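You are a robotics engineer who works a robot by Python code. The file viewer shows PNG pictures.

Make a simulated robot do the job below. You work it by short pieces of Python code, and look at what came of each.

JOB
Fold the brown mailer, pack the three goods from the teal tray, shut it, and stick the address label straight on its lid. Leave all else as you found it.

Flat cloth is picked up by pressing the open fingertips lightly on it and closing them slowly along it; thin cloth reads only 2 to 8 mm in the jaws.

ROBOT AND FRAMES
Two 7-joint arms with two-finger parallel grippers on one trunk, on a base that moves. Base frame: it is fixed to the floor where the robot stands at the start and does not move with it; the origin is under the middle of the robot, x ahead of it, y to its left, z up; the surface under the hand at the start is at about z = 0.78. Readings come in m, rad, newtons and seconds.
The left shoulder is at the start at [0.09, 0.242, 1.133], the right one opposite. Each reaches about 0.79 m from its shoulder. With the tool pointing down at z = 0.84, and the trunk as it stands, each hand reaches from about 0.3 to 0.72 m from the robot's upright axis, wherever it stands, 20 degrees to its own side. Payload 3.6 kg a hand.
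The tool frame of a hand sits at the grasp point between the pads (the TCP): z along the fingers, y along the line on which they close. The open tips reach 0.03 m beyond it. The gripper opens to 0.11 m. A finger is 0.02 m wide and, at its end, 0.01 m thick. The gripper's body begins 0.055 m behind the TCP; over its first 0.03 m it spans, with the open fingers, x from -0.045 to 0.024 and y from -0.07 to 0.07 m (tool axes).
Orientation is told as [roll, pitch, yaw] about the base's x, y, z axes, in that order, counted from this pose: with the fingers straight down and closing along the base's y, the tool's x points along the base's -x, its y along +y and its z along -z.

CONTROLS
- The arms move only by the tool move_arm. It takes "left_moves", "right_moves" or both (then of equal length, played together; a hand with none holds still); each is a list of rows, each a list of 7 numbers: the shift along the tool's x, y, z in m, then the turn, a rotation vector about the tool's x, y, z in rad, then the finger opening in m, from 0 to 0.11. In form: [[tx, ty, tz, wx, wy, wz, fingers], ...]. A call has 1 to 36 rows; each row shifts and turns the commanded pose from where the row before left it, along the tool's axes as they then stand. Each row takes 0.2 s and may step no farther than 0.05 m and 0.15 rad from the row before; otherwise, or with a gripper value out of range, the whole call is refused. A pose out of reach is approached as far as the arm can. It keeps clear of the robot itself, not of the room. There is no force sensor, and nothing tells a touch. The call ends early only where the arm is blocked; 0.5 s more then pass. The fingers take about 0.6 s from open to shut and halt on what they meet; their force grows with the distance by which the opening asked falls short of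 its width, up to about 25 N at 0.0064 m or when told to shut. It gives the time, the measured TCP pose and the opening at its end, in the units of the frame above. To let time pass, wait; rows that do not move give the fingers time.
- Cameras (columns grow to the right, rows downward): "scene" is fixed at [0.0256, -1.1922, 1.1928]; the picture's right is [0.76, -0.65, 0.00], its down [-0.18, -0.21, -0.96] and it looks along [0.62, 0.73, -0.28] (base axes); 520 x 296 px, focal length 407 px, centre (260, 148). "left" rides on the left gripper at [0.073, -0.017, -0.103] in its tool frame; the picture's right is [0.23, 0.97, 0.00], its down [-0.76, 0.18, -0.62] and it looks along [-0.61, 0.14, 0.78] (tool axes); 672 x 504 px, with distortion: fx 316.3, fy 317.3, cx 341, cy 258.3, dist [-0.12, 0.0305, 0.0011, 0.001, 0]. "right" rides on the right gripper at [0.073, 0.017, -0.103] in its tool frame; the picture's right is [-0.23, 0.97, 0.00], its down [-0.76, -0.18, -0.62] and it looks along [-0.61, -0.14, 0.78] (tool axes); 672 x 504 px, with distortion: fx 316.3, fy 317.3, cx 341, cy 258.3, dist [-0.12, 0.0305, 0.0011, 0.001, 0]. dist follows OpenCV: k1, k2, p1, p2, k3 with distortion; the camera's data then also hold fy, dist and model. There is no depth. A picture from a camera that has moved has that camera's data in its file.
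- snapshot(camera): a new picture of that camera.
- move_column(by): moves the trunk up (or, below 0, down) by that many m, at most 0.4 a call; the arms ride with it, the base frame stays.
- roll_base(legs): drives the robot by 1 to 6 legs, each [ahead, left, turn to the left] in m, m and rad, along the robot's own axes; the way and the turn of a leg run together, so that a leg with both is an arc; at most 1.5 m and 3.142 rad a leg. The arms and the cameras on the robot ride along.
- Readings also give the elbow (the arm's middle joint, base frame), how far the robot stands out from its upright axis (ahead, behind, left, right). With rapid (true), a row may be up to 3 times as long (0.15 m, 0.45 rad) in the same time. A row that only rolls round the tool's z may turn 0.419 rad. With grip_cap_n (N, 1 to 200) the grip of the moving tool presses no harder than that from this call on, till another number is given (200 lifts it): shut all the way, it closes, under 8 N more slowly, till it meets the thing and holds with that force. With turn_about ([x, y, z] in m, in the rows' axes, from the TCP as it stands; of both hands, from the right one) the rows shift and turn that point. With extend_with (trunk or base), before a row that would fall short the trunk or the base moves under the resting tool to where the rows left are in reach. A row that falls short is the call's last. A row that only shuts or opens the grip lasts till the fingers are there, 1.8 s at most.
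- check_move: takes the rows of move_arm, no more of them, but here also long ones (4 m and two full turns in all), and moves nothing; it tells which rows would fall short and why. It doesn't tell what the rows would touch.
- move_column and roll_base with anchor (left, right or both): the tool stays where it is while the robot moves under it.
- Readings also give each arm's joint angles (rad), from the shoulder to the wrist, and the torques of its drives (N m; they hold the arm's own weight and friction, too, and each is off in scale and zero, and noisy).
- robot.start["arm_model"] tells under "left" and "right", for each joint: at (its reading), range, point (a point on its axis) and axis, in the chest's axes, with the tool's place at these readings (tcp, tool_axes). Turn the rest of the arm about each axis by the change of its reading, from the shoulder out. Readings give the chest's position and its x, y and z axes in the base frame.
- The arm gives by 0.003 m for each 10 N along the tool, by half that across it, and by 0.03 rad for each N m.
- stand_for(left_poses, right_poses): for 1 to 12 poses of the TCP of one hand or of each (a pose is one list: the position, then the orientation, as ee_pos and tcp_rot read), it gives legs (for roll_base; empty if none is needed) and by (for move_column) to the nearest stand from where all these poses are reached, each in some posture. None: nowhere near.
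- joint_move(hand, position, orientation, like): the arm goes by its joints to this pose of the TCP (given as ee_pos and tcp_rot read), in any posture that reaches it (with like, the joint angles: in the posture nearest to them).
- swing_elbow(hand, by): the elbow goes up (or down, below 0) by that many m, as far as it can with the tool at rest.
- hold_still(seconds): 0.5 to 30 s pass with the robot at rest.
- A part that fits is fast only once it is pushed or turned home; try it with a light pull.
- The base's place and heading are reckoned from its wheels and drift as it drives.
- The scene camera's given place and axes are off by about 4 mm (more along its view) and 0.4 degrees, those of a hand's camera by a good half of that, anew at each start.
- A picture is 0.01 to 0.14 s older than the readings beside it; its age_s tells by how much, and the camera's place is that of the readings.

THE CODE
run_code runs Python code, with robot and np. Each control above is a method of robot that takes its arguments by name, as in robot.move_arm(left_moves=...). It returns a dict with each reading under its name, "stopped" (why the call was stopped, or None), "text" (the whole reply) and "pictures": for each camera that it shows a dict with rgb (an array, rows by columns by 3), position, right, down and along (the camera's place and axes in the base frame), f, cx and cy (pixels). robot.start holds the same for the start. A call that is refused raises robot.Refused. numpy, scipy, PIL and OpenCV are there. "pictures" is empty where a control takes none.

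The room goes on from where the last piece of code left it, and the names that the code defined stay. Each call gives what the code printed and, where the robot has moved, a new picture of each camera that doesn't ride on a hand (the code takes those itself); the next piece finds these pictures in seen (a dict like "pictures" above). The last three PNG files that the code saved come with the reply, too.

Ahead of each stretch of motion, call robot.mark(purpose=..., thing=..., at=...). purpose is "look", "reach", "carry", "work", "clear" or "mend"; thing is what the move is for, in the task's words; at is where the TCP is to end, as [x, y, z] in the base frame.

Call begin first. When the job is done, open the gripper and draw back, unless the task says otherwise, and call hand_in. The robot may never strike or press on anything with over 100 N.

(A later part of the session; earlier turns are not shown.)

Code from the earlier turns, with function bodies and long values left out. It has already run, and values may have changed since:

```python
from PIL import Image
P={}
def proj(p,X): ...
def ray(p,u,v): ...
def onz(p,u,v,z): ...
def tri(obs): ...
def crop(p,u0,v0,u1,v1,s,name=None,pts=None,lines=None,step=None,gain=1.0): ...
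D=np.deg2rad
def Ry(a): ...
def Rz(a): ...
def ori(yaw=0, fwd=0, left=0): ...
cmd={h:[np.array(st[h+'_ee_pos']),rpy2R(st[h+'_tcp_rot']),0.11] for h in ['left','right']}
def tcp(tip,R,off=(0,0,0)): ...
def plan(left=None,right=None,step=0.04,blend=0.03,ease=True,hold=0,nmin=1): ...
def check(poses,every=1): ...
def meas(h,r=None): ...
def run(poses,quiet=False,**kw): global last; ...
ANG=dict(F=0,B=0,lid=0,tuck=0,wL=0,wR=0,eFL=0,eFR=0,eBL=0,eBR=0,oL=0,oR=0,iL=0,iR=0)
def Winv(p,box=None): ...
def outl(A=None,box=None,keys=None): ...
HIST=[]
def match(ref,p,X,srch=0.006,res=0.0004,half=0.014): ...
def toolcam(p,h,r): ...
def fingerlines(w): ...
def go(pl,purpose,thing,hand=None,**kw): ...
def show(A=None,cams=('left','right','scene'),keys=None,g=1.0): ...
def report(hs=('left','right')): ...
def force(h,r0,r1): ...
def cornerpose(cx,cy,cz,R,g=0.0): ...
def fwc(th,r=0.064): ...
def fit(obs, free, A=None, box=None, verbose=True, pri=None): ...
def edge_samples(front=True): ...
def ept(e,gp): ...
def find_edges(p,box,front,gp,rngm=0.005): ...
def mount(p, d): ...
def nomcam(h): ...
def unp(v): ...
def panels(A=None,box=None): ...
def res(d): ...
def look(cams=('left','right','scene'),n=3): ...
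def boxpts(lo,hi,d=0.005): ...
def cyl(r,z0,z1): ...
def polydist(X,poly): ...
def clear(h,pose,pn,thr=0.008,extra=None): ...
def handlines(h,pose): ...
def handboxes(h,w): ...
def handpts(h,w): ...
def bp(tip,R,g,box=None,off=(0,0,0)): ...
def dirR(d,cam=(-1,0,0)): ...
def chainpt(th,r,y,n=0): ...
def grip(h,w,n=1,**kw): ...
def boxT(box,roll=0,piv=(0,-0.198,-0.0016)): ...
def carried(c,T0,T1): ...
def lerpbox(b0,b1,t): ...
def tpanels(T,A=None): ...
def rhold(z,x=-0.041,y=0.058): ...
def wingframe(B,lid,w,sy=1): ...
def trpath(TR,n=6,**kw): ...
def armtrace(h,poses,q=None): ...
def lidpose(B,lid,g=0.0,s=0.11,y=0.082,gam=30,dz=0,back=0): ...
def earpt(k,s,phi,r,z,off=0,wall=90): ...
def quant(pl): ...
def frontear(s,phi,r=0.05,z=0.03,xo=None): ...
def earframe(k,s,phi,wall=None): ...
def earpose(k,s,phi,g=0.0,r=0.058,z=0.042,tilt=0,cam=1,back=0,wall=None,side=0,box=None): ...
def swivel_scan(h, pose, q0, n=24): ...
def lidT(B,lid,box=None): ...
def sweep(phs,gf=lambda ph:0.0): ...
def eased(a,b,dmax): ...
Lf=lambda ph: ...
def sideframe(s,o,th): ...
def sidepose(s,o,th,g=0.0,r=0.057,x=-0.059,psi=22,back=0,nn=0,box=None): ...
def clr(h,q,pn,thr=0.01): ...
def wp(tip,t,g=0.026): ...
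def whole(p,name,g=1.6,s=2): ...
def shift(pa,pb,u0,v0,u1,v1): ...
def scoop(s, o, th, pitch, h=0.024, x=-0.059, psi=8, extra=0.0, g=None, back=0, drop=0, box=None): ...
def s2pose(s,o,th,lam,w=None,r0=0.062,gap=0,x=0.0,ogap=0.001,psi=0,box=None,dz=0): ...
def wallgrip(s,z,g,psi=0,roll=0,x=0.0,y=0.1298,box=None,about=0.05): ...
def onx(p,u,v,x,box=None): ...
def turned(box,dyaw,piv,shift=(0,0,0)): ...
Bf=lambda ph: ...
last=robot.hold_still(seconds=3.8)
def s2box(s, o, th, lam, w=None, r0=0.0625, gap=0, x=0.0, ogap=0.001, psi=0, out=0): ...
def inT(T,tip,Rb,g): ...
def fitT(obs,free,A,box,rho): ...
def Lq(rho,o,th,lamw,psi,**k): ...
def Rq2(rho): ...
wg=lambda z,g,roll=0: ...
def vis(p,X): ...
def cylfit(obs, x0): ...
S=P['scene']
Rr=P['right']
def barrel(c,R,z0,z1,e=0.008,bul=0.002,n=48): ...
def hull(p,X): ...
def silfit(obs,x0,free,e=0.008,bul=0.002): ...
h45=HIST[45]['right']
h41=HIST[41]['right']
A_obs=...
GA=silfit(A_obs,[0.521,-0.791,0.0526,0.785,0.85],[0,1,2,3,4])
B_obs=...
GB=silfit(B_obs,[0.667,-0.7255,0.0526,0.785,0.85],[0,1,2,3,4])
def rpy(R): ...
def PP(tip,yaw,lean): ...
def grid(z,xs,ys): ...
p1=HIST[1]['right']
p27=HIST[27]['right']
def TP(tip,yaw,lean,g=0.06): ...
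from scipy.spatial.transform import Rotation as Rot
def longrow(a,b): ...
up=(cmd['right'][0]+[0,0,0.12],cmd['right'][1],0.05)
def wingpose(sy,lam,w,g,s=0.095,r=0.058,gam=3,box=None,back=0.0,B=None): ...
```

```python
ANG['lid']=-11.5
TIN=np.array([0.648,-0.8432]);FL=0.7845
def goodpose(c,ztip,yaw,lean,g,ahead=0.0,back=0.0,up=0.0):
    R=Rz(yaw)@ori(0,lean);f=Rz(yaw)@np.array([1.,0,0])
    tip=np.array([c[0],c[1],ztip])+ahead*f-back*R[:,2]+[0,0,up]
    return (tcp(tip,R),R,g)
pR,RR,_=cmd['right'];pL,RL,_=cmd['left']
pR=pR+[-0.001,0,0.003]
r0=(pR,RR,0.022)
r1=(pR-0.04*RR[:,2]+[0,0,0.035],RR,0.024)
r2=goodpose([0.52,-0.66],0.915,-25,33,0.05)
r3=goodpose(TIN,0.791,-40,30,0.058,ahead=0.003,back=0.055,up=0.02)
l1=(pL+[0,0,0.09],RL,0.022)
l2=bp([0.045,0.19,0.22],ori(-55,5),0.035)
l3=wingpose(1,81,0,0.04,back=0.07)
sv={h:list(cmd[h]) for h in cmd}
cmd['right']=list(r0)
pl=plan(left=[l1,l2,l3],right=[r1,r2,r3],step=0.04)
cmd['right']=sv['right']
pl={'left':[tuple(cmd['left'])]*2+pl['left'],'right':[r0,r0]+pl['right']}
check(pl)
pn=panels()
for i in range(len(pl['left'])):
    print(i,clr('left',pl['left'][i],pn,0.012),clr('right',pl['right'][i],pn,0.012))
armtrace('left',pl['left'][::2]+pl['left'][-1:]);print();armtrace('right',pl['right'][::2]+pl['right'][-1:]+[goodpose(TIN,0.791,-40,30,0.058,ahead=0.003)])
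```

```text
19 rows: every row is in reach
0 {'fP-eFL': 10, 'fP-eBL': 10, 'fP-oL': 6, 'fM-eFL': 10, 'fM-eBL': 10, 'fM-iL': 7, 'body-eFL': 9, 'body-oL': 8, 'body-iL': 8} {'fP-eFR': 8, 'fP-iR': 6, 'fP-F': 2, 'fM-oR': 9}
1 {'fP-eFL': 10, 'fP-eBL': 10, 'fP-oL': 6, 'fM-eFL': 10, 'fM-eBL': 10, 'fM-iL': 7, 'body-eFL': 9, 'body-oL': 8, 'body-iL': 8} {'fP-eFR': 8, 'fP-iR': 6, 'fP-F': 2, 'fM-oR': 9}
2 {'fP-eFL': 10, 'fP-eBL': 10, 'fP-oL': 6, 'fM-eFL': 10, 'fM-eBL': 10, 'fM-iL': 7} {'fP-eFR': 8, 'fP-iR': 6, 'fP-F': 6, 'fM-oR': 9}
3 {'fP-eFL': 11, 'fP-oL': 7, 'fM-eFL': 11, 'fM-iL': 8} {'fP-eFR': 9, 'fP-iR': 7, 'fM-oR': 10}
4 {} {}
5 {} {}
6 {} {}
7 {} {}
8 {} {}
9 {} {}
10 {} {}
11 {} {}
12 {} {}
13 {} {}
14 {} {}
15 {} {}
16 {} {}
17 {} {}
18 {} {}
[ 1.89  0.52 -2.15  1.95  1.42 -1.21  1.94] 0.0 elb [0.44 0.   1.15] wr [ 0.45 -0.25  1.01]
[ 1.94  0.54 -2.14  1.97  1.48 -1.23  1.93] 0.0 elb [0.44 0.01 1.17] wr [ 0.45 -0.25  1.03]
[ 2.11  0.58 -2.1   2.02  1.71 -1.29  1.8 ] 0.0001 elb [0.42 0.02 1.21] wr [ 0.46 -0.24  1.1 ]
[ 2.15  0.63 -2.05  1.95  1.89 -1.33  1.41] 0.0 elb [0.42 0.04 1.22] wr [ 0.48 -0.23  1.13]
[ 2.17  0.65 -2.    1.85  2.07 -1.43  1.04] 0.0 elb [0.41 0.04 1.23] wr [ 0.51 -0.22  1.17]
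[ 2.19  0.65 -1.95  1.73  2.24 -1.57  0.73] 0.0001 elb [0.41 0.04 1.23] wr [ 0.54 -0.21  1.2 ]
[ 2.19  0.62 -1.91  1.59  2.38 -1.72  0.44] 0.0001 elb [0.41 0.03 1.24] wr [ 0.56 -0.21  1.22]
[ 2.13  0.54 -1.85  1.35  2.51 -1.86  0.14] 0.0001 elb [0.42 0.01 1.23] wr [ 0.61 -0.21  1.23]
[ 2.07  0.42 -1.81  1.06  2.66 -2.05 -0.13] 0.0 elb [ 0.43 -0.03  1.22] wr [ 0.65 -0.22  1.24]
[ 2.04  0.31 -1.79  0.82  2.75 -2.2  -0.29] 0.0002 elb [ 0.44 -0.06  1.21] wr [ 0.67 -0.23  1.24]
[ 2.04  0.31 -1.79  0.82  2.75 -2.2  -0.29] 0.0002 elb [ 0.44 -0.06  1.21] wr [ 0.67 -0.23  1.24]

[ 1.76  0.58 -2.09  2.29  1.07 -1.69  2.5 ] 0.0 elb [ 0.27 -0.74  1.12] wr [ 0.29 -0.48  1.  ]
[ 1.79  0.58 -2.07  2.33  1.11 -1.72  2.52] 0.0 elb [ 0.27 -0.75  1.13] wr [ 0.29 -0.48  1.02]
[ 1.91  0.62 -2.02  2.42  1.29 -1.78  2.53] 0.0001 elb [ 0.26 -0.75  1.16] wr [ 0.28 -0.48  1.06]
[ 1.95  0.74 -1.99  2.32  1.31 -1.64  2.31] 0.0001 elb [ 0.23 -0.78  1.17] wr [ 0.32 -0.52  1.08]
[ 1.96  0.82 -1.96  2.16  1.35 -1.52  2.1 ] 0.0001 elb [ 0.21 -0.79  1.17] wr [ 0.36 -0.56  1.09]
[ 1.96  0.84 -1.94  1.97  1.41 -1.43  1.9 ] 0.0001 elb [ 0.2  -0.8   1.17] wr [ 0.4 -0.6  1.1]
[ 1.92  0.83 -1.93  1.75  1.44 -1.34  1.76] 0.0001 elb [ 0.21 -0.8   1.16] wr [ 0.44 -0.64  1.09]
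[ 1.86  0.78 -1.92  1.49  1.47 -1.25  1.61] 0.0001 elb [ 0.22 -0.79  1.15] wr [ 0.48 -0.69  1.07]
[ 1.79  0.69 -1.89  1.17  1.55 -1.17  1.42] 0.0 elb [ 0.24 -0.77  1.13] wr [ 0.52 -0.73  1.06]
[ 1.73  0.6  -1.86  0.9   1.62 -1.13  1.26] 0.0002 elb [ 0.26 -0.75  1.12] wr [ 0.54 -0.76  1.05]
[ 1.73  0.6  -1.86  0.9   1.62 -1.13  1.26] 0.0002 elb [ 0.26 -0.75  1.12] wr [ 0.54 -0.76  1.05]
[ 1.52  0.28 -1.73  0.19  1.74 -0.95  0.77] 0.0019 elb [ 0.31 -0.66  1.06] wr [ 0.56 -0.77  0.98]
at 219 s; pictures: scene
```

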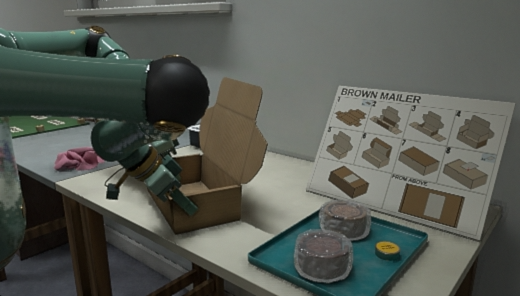

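```python
q=np.array([1.73,0.6,-1.86,0.9,1.62,-1.13,1.26])
for yaw,lean in ((-40,32),(-36,32),(-36,34),(-32,32)):
    print(yaw,lean,end=' ');armtrace('right',[goodpose(TIN,0.791,yaw,lean,0.058,ahead=0.003)],q)
r3=goodpose(TIN,0.791,-36,33,0.058,ahead=0.003,back=0.05,up=0.025)
cmd['right']=list(r0)
pl=plan(left=[l1,l2,l3],right=[r1,r2,r3],step=0.04)
cmd['right']=sv['right']
pl={'left':[tuple(cmd['left'])]*2+pl['left'],'right':[r0,r0]+pl['right']}
go(pl,'reach','tin in the teal tray',hand='right')
look()
crop(P['right'],0,0,672,400,2,'b.png',lines=[[[TIN[0]+0.0224*np.cos(a),TIN[1]+0.0224*np.sin(a),0.7996] for a in np.linspace(0,2*np.pi,25)]])
crop(P['left'],0,0,672,400,2,'a.png',lines=outl())
crop(P['scene'],100,0,520,296,3,'c.png',lines=outl(),gain=1.2)
```

```text
-40 32 [ 1.54  0.37 -1.79  0.39  1.65 -0.92  0.93] 0.0001 elb [ 0.3  -0.69  1.06] wr [ 0.56 -0.77  0.98]
-36 32 [ 1.54  0.41 -1.77  0.44  1.65 -0.9   0.86] 0.0001 elb [ 0.29 -0.7   1.06] wr [ 0.56 -0.78  0.98]
-36 34 [ 1.55  0.45 -1.81  0.55  1.57 -0.86  0.97] 0.0001 elb [ 0.28 -0.71  1.07] wr [ 0.55 -0.77  0.97]
-32 32 [ 1.54  0.44 -1.76  0.47  1.67 -0.87  0.77] 0.0001 elb [ 0.29 -0.7   1.06] wr [ 0.55 -0.78  0.98]
19 rows: every row is in reach
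t 223.9
left tip(box) [0.1075 0.1861 0.2426] err mm [ 1.7 -0.6  1.2] rot [ 0.3 -0.2  0.2] w 0.0395 q [ 2.02  0.32 -1.74  0.83  2.72 -2.24 -0.25] tau [23.8 -0.2  0.4 -1.6  0.   0.1 -0.1] elb [ 0.44 -0.06  1.21]
right tip(box) [ 0.2268 -0.3959  0.0757] err mm [-1.3  2.9  1.6] rot [ 0.  -0.5  0.4] w 0.0569 q [ 1.74  0.67 -1.86  1.04  1.5  -1.06  1.28] tau [17.7  1.   5.4 -0.7 -0.4  0.1  0.2] elb [ 0.25 -0.76  1.12]
at 224 s; pictures: scene, b.png, a.png, c.png
```

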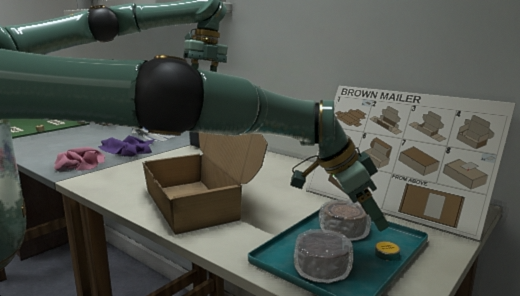

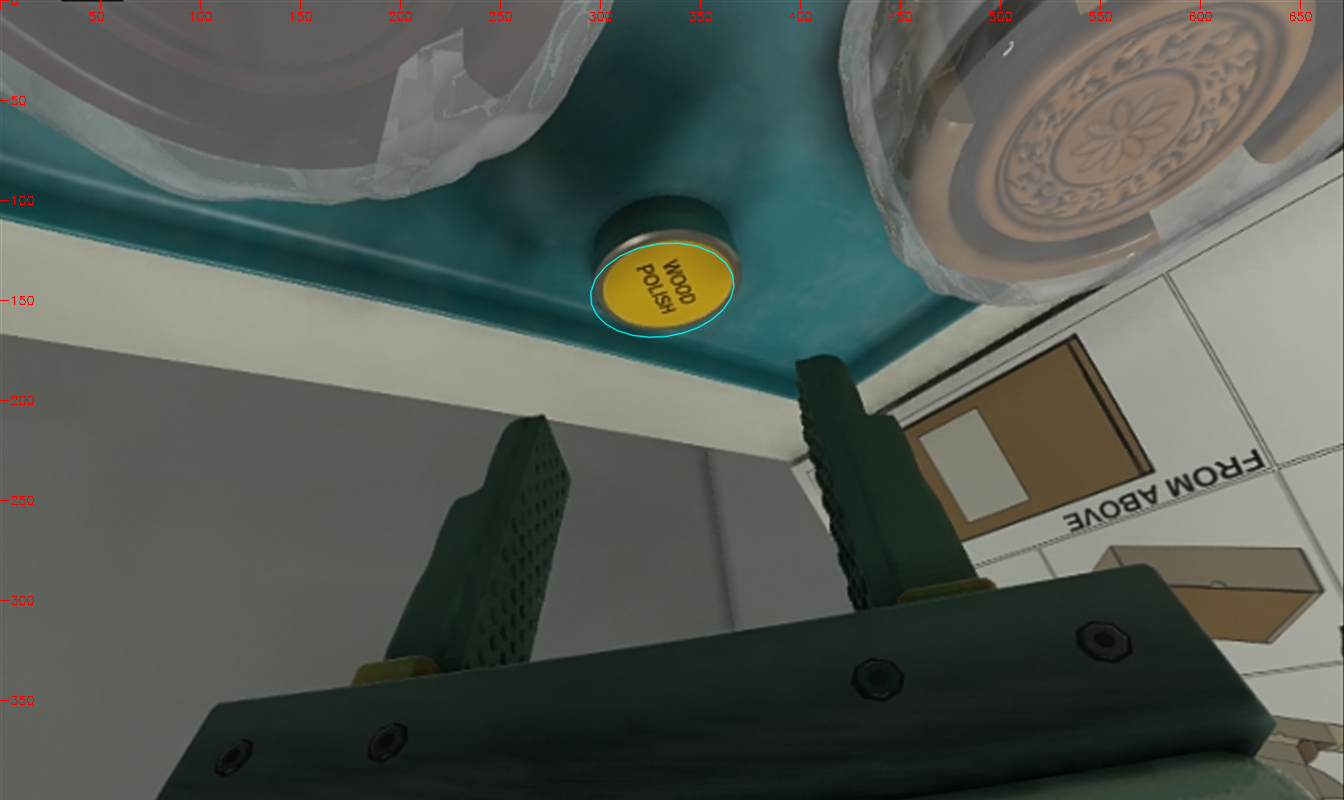

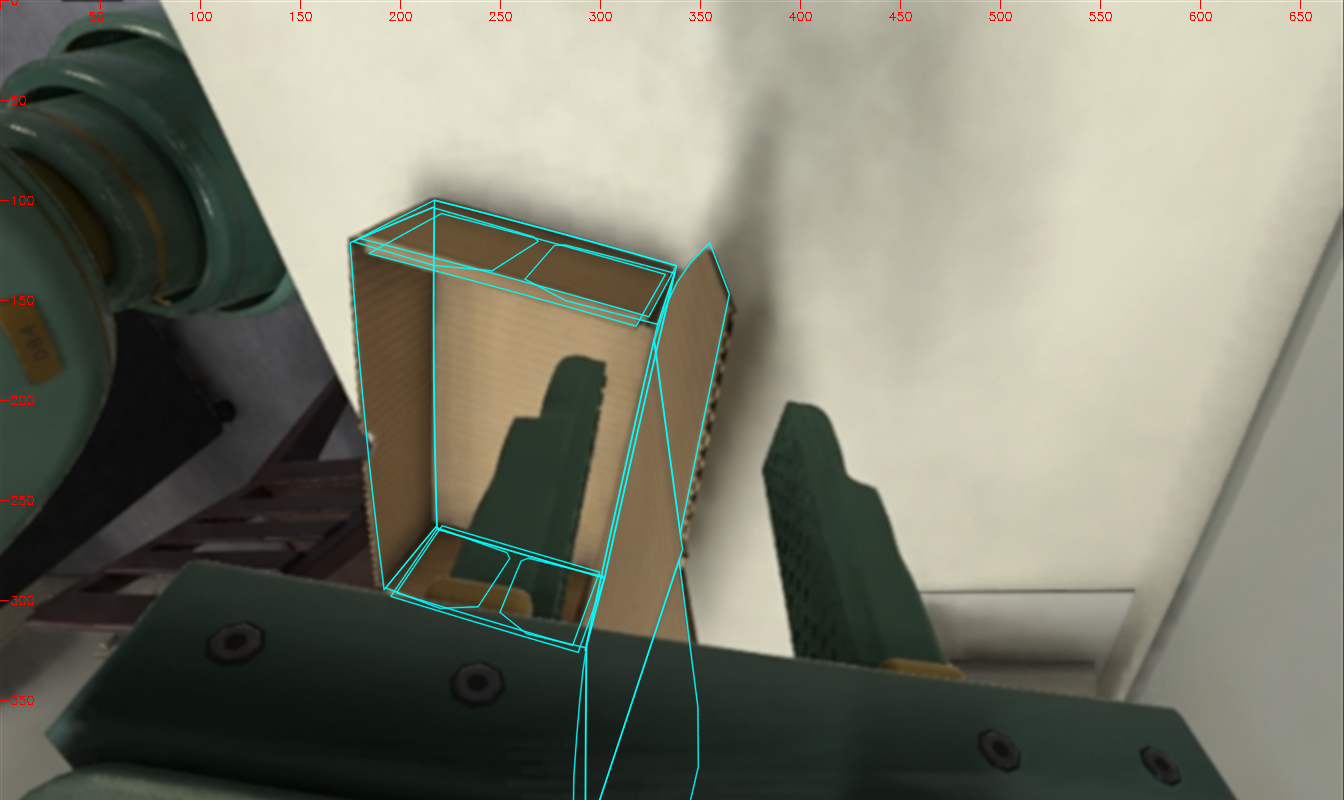

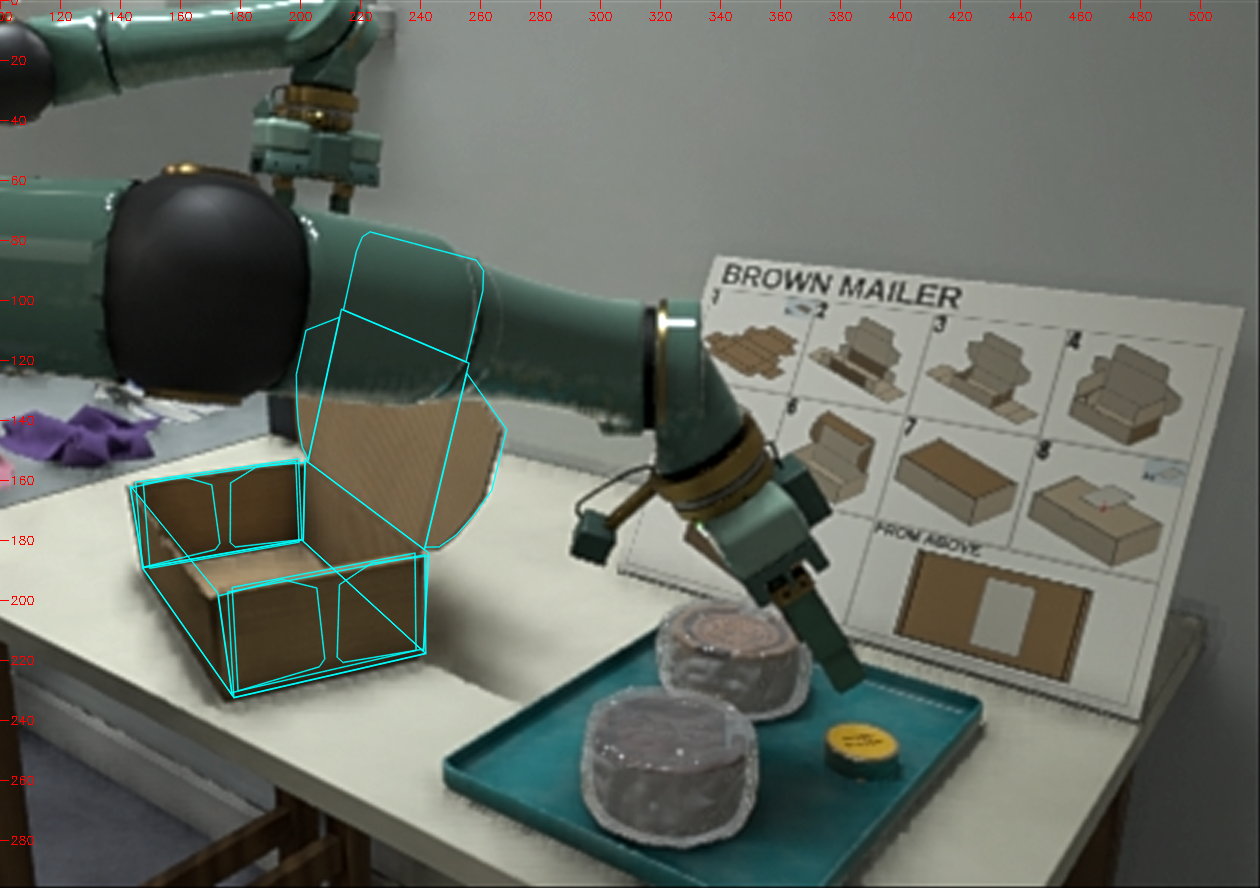

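```python
c1=P['right'];S2=P['scene']
crop(c1,270,80,400,190,8,'a.png',gain=1.5)
crop(S2,270,150,430,296,7,'b.png',gain=1.3)
A2=A_obs+[(c1,[(0,43),(30,68),(65,90),(100,99.5),(150,101.5),(200,96),(235,87),(270,65),(290,30),(305,0)])]
GA=silfit(A2,GA,[0,1,2,3,4])
B2=B_obs+[(c1,[(421,10),(419.5,35),(426,65),(437,100),(447,125),(470,143),(500,152.5),(540,145),(600,112),(660,76)])]
GB=silfit(B2,GB,[0,1,2,3,4])
print('pot B lid centre',tri([(c1,561,67),(S,344.5,209.5),(h45,245,320),(h41,208.5,322)]))
print('tin',tri([(c1,334,142.3),(S,387.5,247),(h45,195.8,298.2),(h41,132,324.7)]))
for u,v in ((0,109),(200,154),(300,177),(395,199)): print('rim',onz(c1,u,v,0.798).round(4))
```

```text
[ 0.5212 -0.7886  0.0537  0.785   0.8348] rms 2.12
[ 0.6619 -0.7255  0.0503  0.7835  0.8364] rms 1.61
pot B lid centre (array([ 0.6647645 , -0.72506577,  0.82853831]), [array([0.1, 3.2]), array([-0.7,  1.6]), array([-0.5,  0.9]), array([1. , 0.5])])
tin (array([ 0.64835588, -0.8419976 ,  0.79926538]), [array([-1.2,  3.6]), array([-0.7,  0.9]), array([ 0.7, -0.5]), array([0.7, 0.9])])
rim [ 0.4932 -0.9077  0.798 ]
rim [ 0.5852 -0.8931  0.798 ]
rim [ 0.6526 -0.8817  0.798 ]
rim [ 0.7416 -0.8644  0.798 ]
at 224 s; pictures: a.png, b.png
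```

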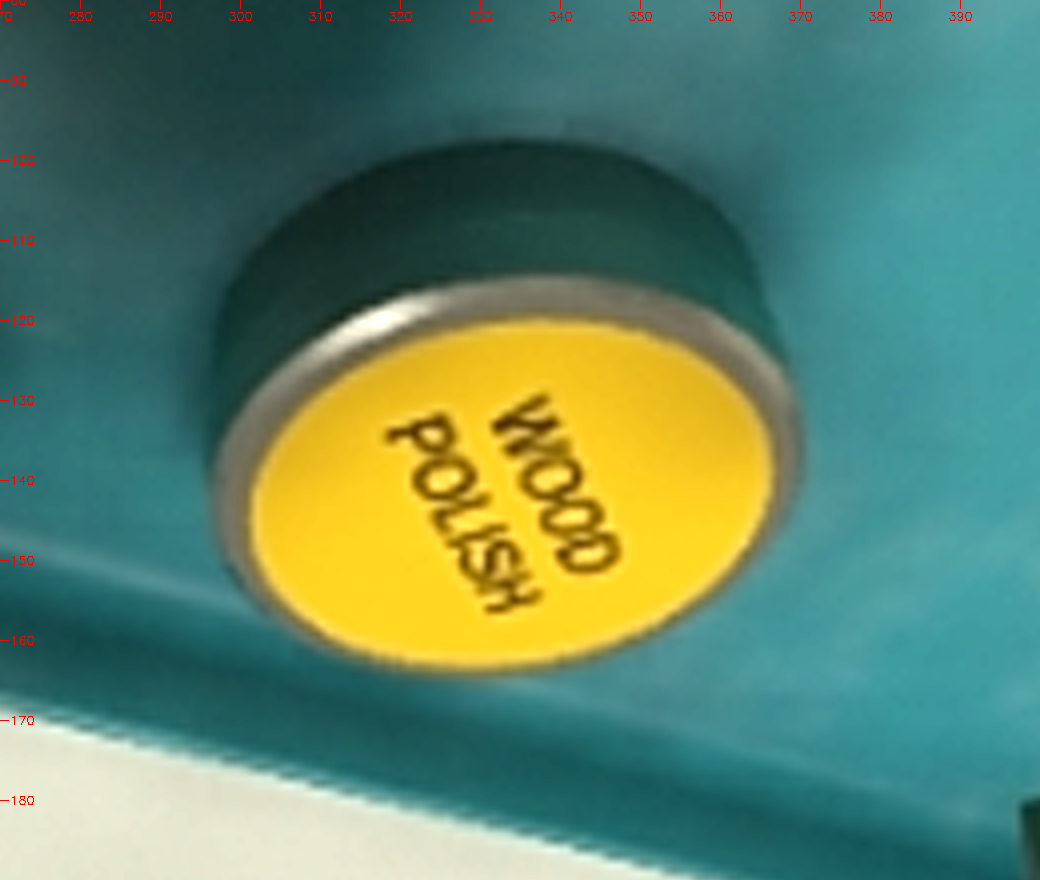

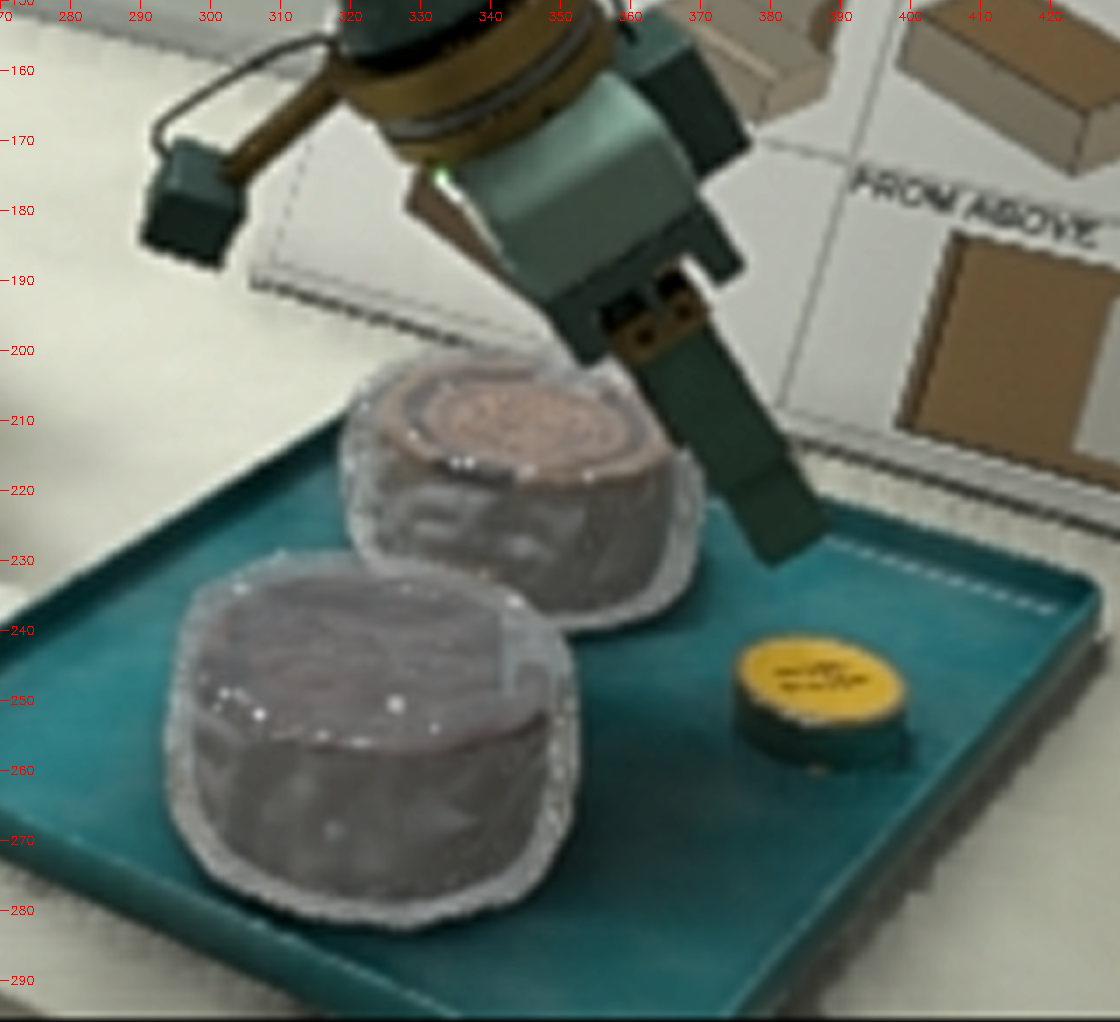

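```python
lens=c1['position'];print(lens,proj(S2,lens))
d=np.asarray(ray(S2,301.5,188.3)).ravel();t=(lens-S2['position'])@d/(d@d)
for dt in (-0.015,0,0.015): print((S2['position']+(t+dt)*d-lens).round(4))
print('tin here',onz(c1,334,142.3,0.7985),onz(c1,334,142.3,0.7995))
T_=silfit([(c1,[(296.3,135),(298,120),(310,104),(335,97.3),(355,102),(365,115),(370.5,135),(365,151),(348,162),(328,164.5),(308,160),(298,149)])],[0.646,-0.841,0.0224,0.7845,0.7995],[0,1,2,4],e=0.0015,bul=0)
g=goodpose([0.647,-0.8415],0.7915,-38,33,0.058,ahead=0.003);print('lens at grasp',g[0]+g[1]@np.array([0.073,0.017,-0.103]))
```

```text
[ 0.53007558 -0.73272527  0.9270852 ] [[304.42869127 183.77354727]]
[-0.0159 -0.0079 -0.0022]
[-0.0057  0.0016 -0.0078]
[ 0.0045  0.011  -0.0134]
tin here [ 0.64739401 -0.83969837  0.7985    ] [ 0.64648163 -0.83886644  0.7995    ]
[ 0.6469 -0.8391  0.0224  0.7845  0.8007] rms 0.51
lens at grasp [ 0.5545048  -0.74766152  0.86328454]
at 224 s; pictures: none, as the robot has not moved
```

```python
TIN=np.array([0.6475,-0.841])
g=goodpose(TIN,0.7912,-37,33,0.058,ahead=0.003)
pl=plan(right=[g],step=0.025)
if go(pl,'reach','tin of wood polish'):
    look(('right',),1);crop(P['right'],170,80,500,330,3,'a.png',gain=1.5)
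    p,R=meas('right')[:2];print('tip',(p+0.03*R[:,2]).round(4))
```

```text
3 rows: every row is in reach
t 225.0
right tip(box) [ 0.2515 -0.4077  0.0095] err mm [-1.  -0.2  2.3] rot [ 0.2 -0.1  0.1] w 0.0569 q [ 1.55  0.47 -1.78  0.58  1.56 -0.9   1.  ] tau [18.7  1.7  3.7 -0.9 -0.2  0.3  0.1] elb [ 0.28 -0.71  1.06]
tip [ 0.6489 -0.8429  0.7935]
at 225 s; pictures: scene, a.png
```

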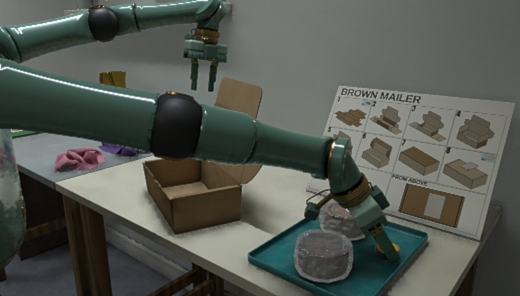

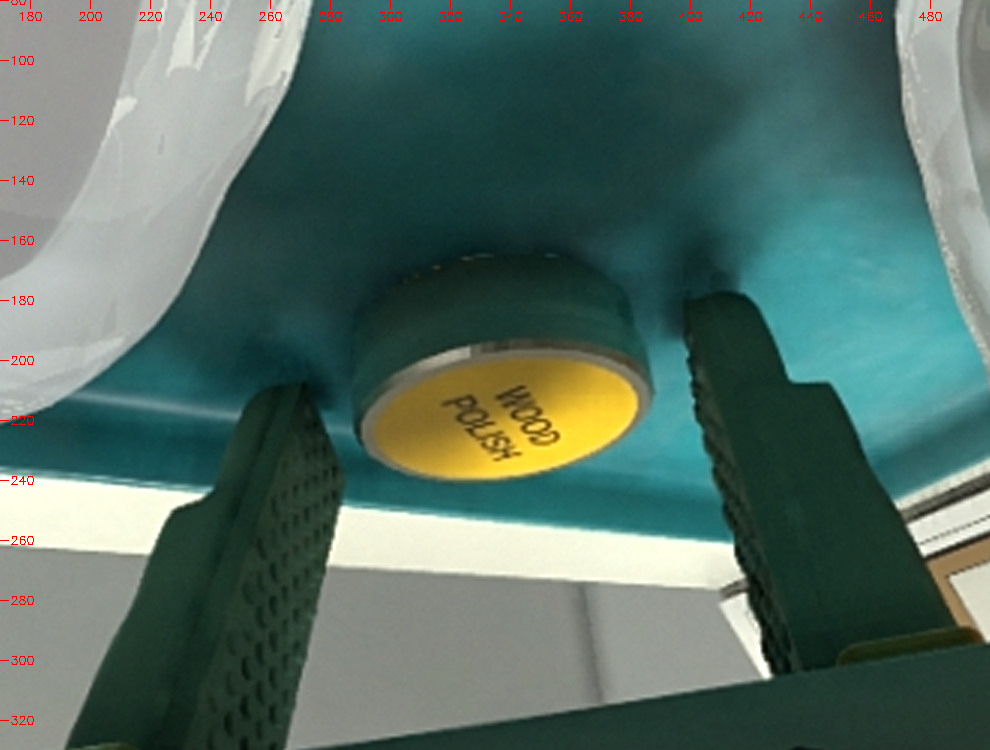

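```python
p,R,_=cmd['right']
robot.mark(purpose='reach',thing='tin of wood polish',at=[float(x) for x in p])
run({'right':[(p+[0.0005,-0.0005,-0.0015],R,0.046),(p+[0.0005,-0.0005,-0.0015],R,0.0)]+[(p+[0.0005,-0.0005,-0.0015],R,0.0)]*2},grip_cap_n=10)
p,R,_=cmd['right']
w1=(p+[-0.02,0.015,0.09],R,0.0)
w2=bp([0.045,-0.24,0.12],ori(-8,28),0.0)
w3=bp([0.030,0.0,0.11],ori(0,23),0.0)
pl=plan(right=[w1,w2,w3],step=0.045,blend=0.05)
pn=panels()
for i,q in enumerate(pl['right']):
    c=clr('right',(q[0],q[1],0.045),pn,0.025)
    if c: print(i,c)
armtrace('right',pl['right'][::3]+pl['right'][-1:])
if 0.040<last['right_gripper_width']<0.048:
    go(pl,'carry','tin of wood polish')
    show(cams=('right','scene'),g=1.3)
```

```text
t 226.4
right tip(box) [ 0.2529 -0.4067  0.0079] err mm [0.1 0.9 2.2] rot [ 0.2 -0.   0.2] w 0.0447 q [ 1.55  0.46 -1.78  0.56  1.56 -0.9   0.99] tau [19.4  2.4  3.4 -1.  -0.2  0.2  0.1] elb [ 0.29 -0.71  1.07]
0 {'fP-tabletop': 25, 'fM-tabletop': 25}
[ 1.6   0.53 -1.8   0.72  1.53 -0.95  1.1 ] 0.0001 elb [ 0.28 -0.73  1.08] wr [ 0.55 -0.77  1.  ]
[ 1.82  0.8  -1.86  1.4   1.49 -1.21  1.47] 0.0 elb [ 0.22 -0.79  1.14] wr [ 0.49 -0.72  1.07]
[ 1.91  0.92 -1.89  1.93  1.48 -1.35  1.73] 0.0001 elb [ 0.19 -0.81  1.16] wr [ 0.41 -0.63  1.09]
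[ 1.93  0.64 -1.88  1.99  1.56 -1.47  1.98] 0.0 elb [ 0.26 -0.76  1.17] wr [ 0.41 -0.52  1.1 ]
[ 1.91  0.24 -1.85  1.75  1.69 -1.54  2.06] 0.0 elb [ 0.32 -0.65  1.17] wr [ 0.43 -0.4   1.1 ]
[ 1.9   0.18 -1.85  1.7   1.71 -1.54  2.06] 0.0 elb [ 0.33 -0.64  1.17] wr [ 0.44 -0.38  1.1 ]
14 rows: every row is in reach
t 229.8
right tip(box) [0.0296 0.0003 0.1066] err mm [-0.5  0.3 -3.5] rot [ 0.1 -0.3  0.1] w 0.0447 q [ 1.93  0.18 -1.88  1.71  1.71 -1.5   2.06] tau [15.4  2.   6.7 -0.5 -0.4 -0.1  0.1] elb [ 0.33 -0.63  1.17]
at 230 s; pictures: scene, b.png, c.png
```

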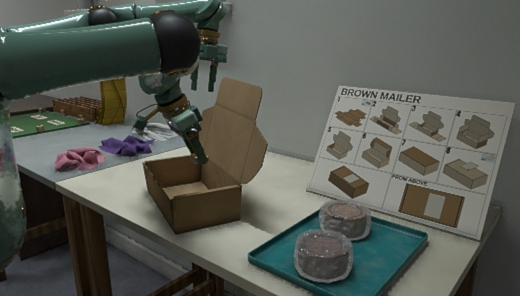

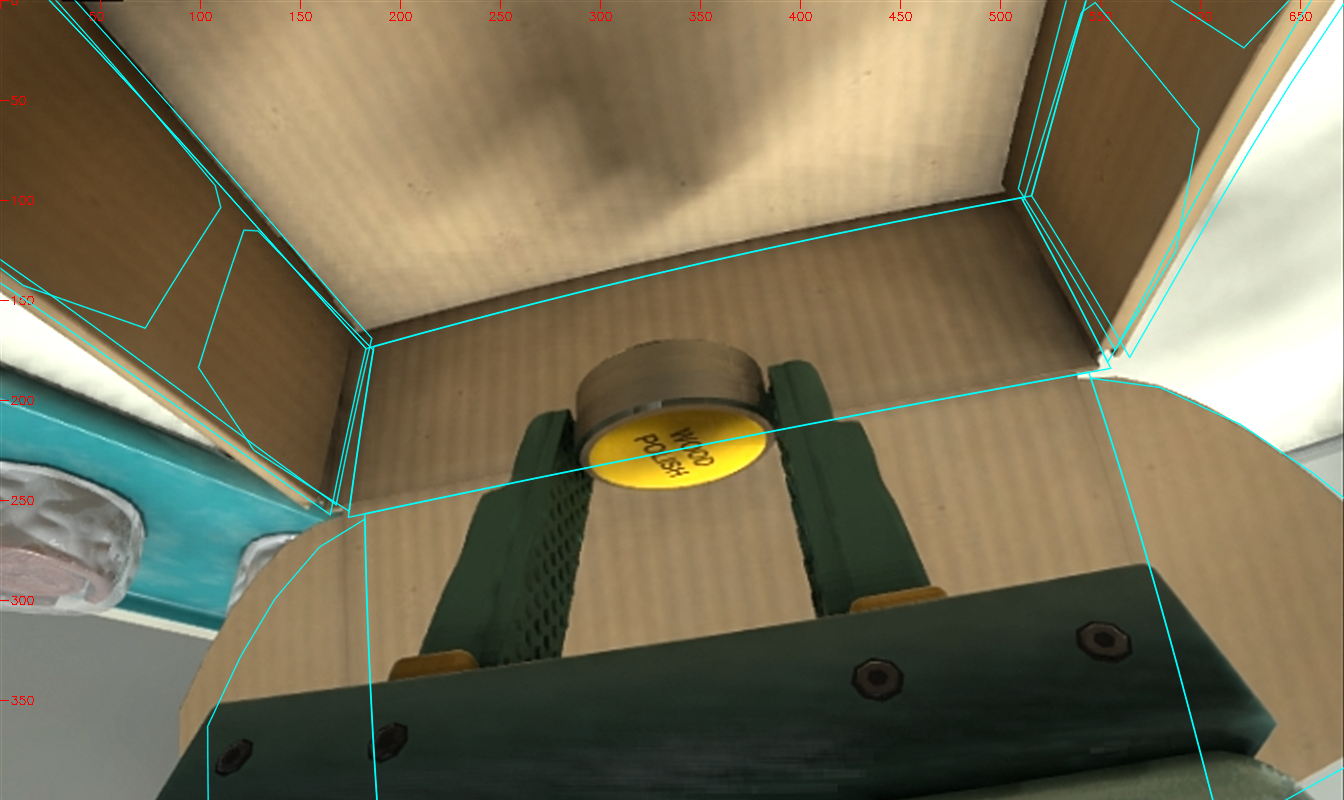

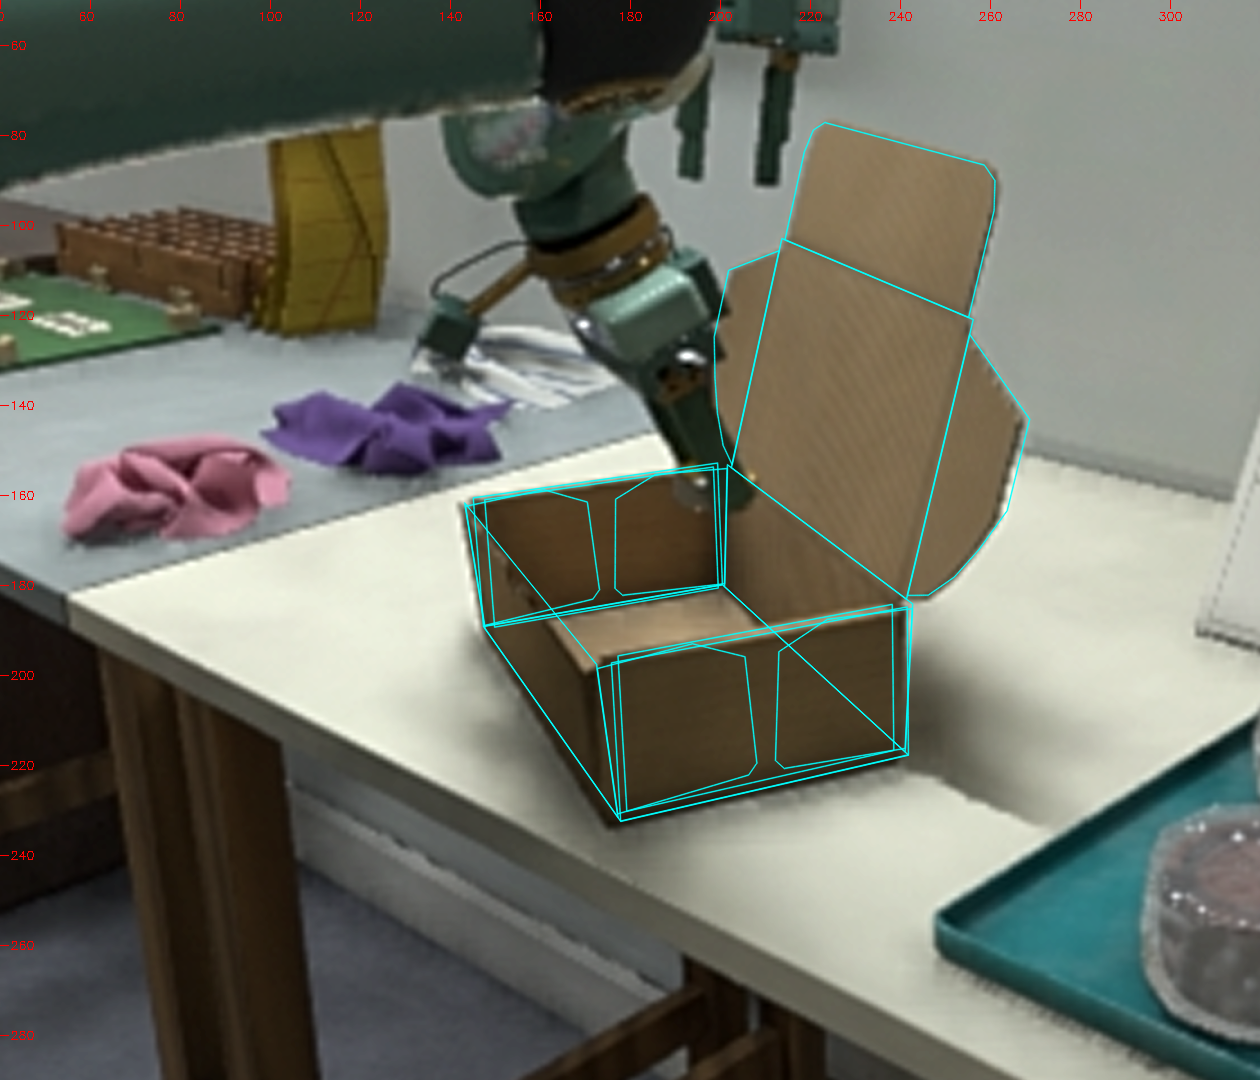

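```python
c2=P['right']
crop(c2,20,0,220,280,4.5,'a.png',gain=2.5)
crop(c2,460,0,660,220,5,'b.png',gain=2.5)
```

```text
at 230 s; pictures: a.png, b.png
```

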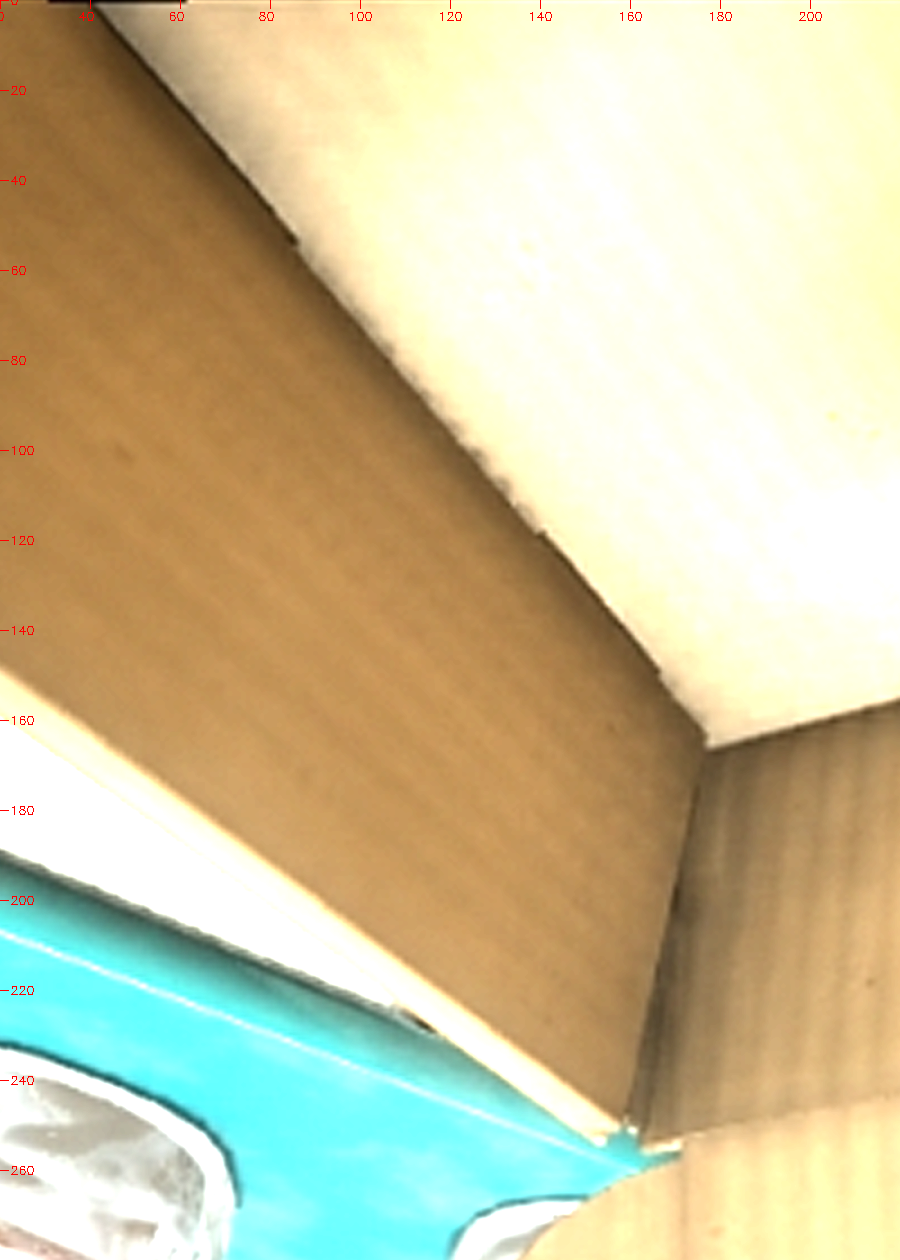

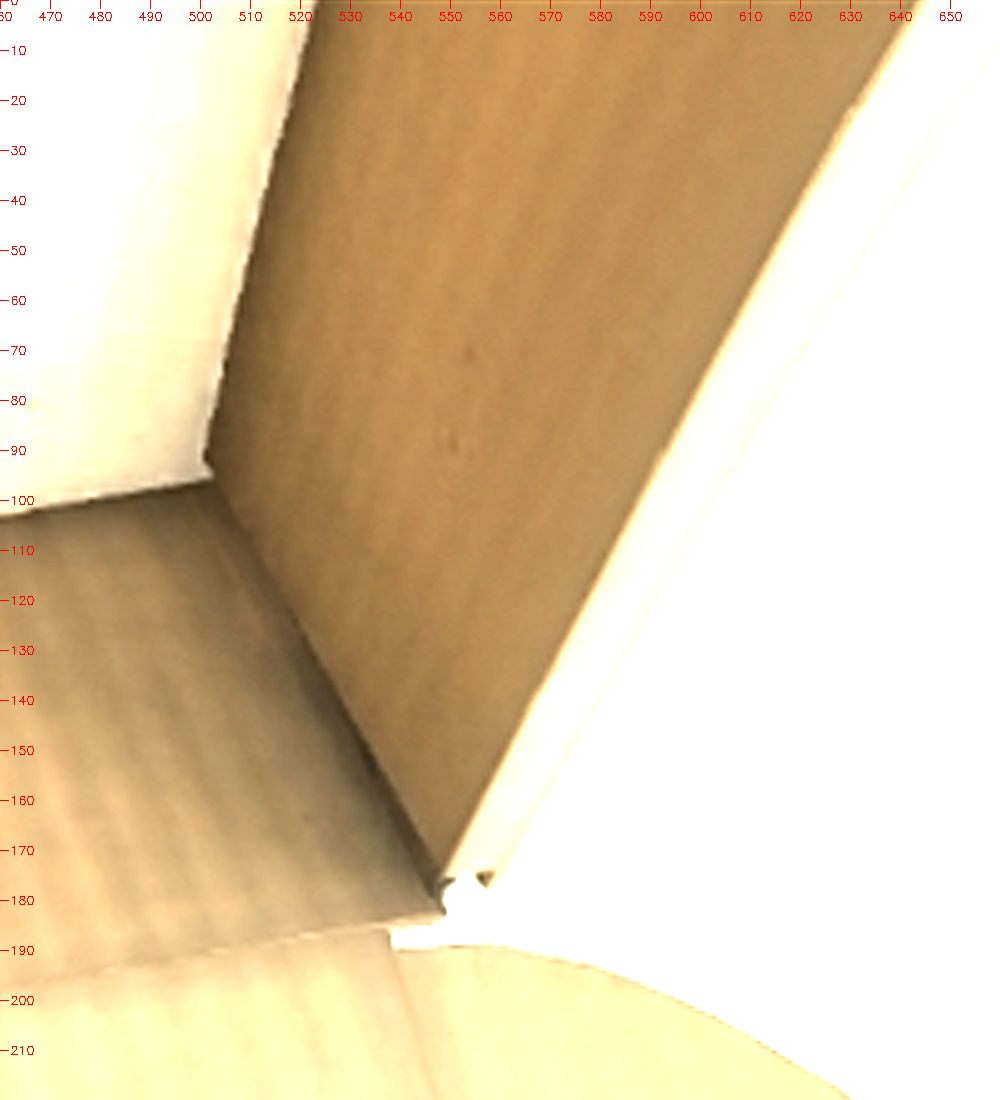

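```python
crop(c2,35,0,105,70,13,'a.png',gain=2.2,step=10)
crop(c2,125,100,195,170,13,'b.png',gain=1.7,step=10)
p=HIST[66]['left'];crop(p,160,85,210,185,9,'c.png',gain=1.2)
for uv in ((172,102),(181,96),(179,108),(188,169),(183,172),(193,175)): pass
print(Winv(p['position']))
for i in range(4,24):
    for c in ('left','right'):
        if c in HIST[i]: print(i,c,HIST[i][c]['position'].round(2),end=' | ')
```

```text
[-0.099159    0.31716242  0.15796889]
4 left [ 0.43 -0.26  0.91] | 4 right [ 0.29 -0.42  0.94] | 5 left [ 0.43 -0.26  0.91] | 5 right [ 0.36 -0.43  0.94] | 6 left [ 0.43 -0.26  0.91] | 6 right [ 0.31 -0.43  0.95] | 7 left [ 0.43 -0.26  0.91] | 7 right [ 0.31 -0.43  0.95] | 8 right [ 0.28 -0.44  0.94] | 9 right [ 0.26 -0.45  0.94] | 10 left [ 0.43 -0.26  0.91] | 10 right [ 0.38 -0.43  0.92] | 12 right [ 0.3  -0.44  0.94] | 13 right [ 0.38 -0.43  0.92] | 14 right [ 0.38 -0.43  0.92] | 15 right [ 0.3  -0.44  0.94] | 16 left [0.58 0.01 0.91] | 16 right [ 0.41 -0.35  0.94] | 17 left [0.58 0.01 0.91] | 17 right [ 0.36 -0.37  0.98] | 18 left [ 0.59 -0.09  0.88] | 18 right [ 0.36 -0.33  0.94] | 19 left [ 0.58 -0.09  0.88] | 19 right [ 0.34 -0.33  0.92] | 20 left [ 0.55 -0.06  0.95] | 20 right [ 0.34 -0.33  0.91] | 21 left [ 0.62 -0.08  0.91] | 21 right [ 0.34 -0.33  0.91] | 22 left [ 0.61 -0.15  0.91] | 23 left [ 0.46 -0.08  0.88] | 23 right [ 0.34 -0.33  0.92] |
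at 230 s; pictures: a.png, b.png, c.png
```

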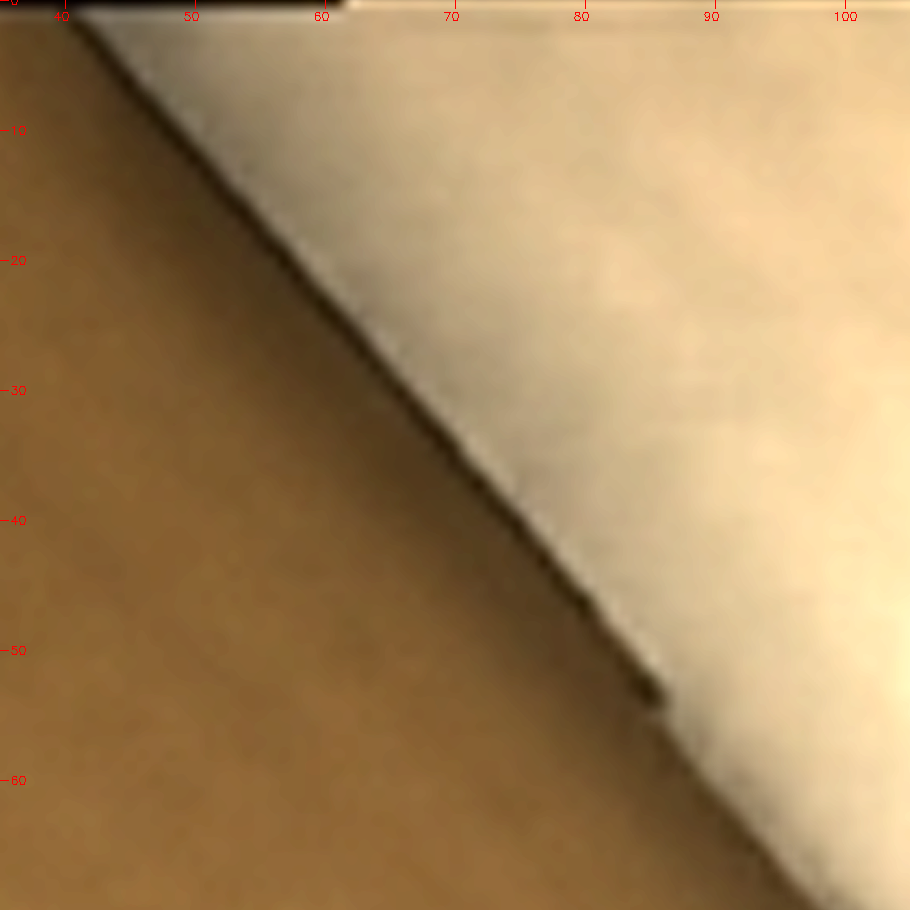

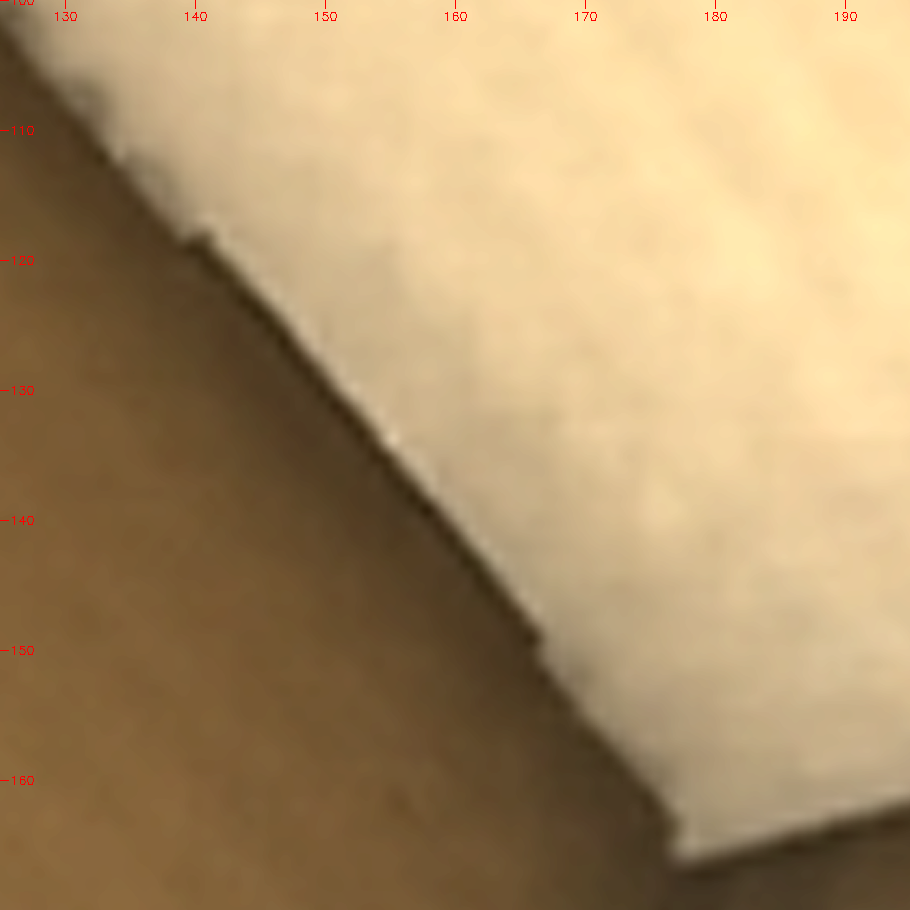

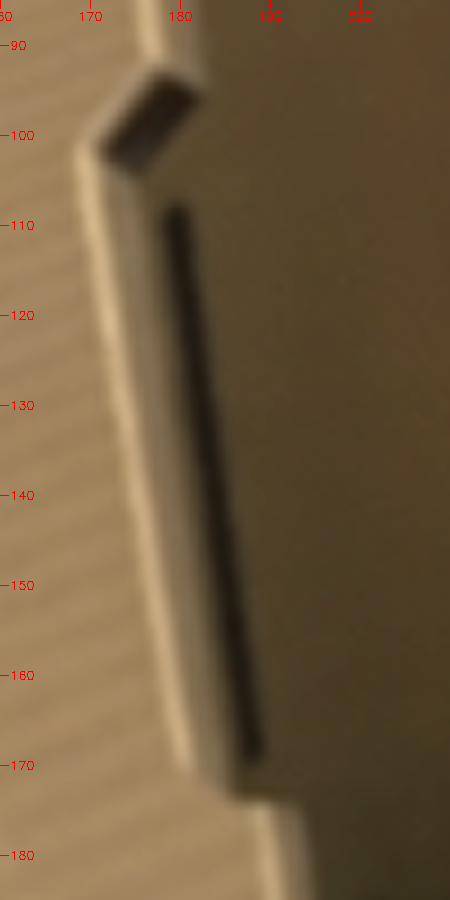

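```python
crop(HIST[34]['right'],595,35,645,125,10,'a.png',gain=1.0)
crop(HIST[59]['left'],40,25,90,105,10,'b.png',gain=0.8)
ims=[crop(HIST[i]['left'],390,130,490,240,5,gain=2.2) for i in (68,69,70)]
Image.fromarray(np.hstack(ims)).save('c.png')
```

```text
at 230 s; pictures: a.png, b.png, c.png
```

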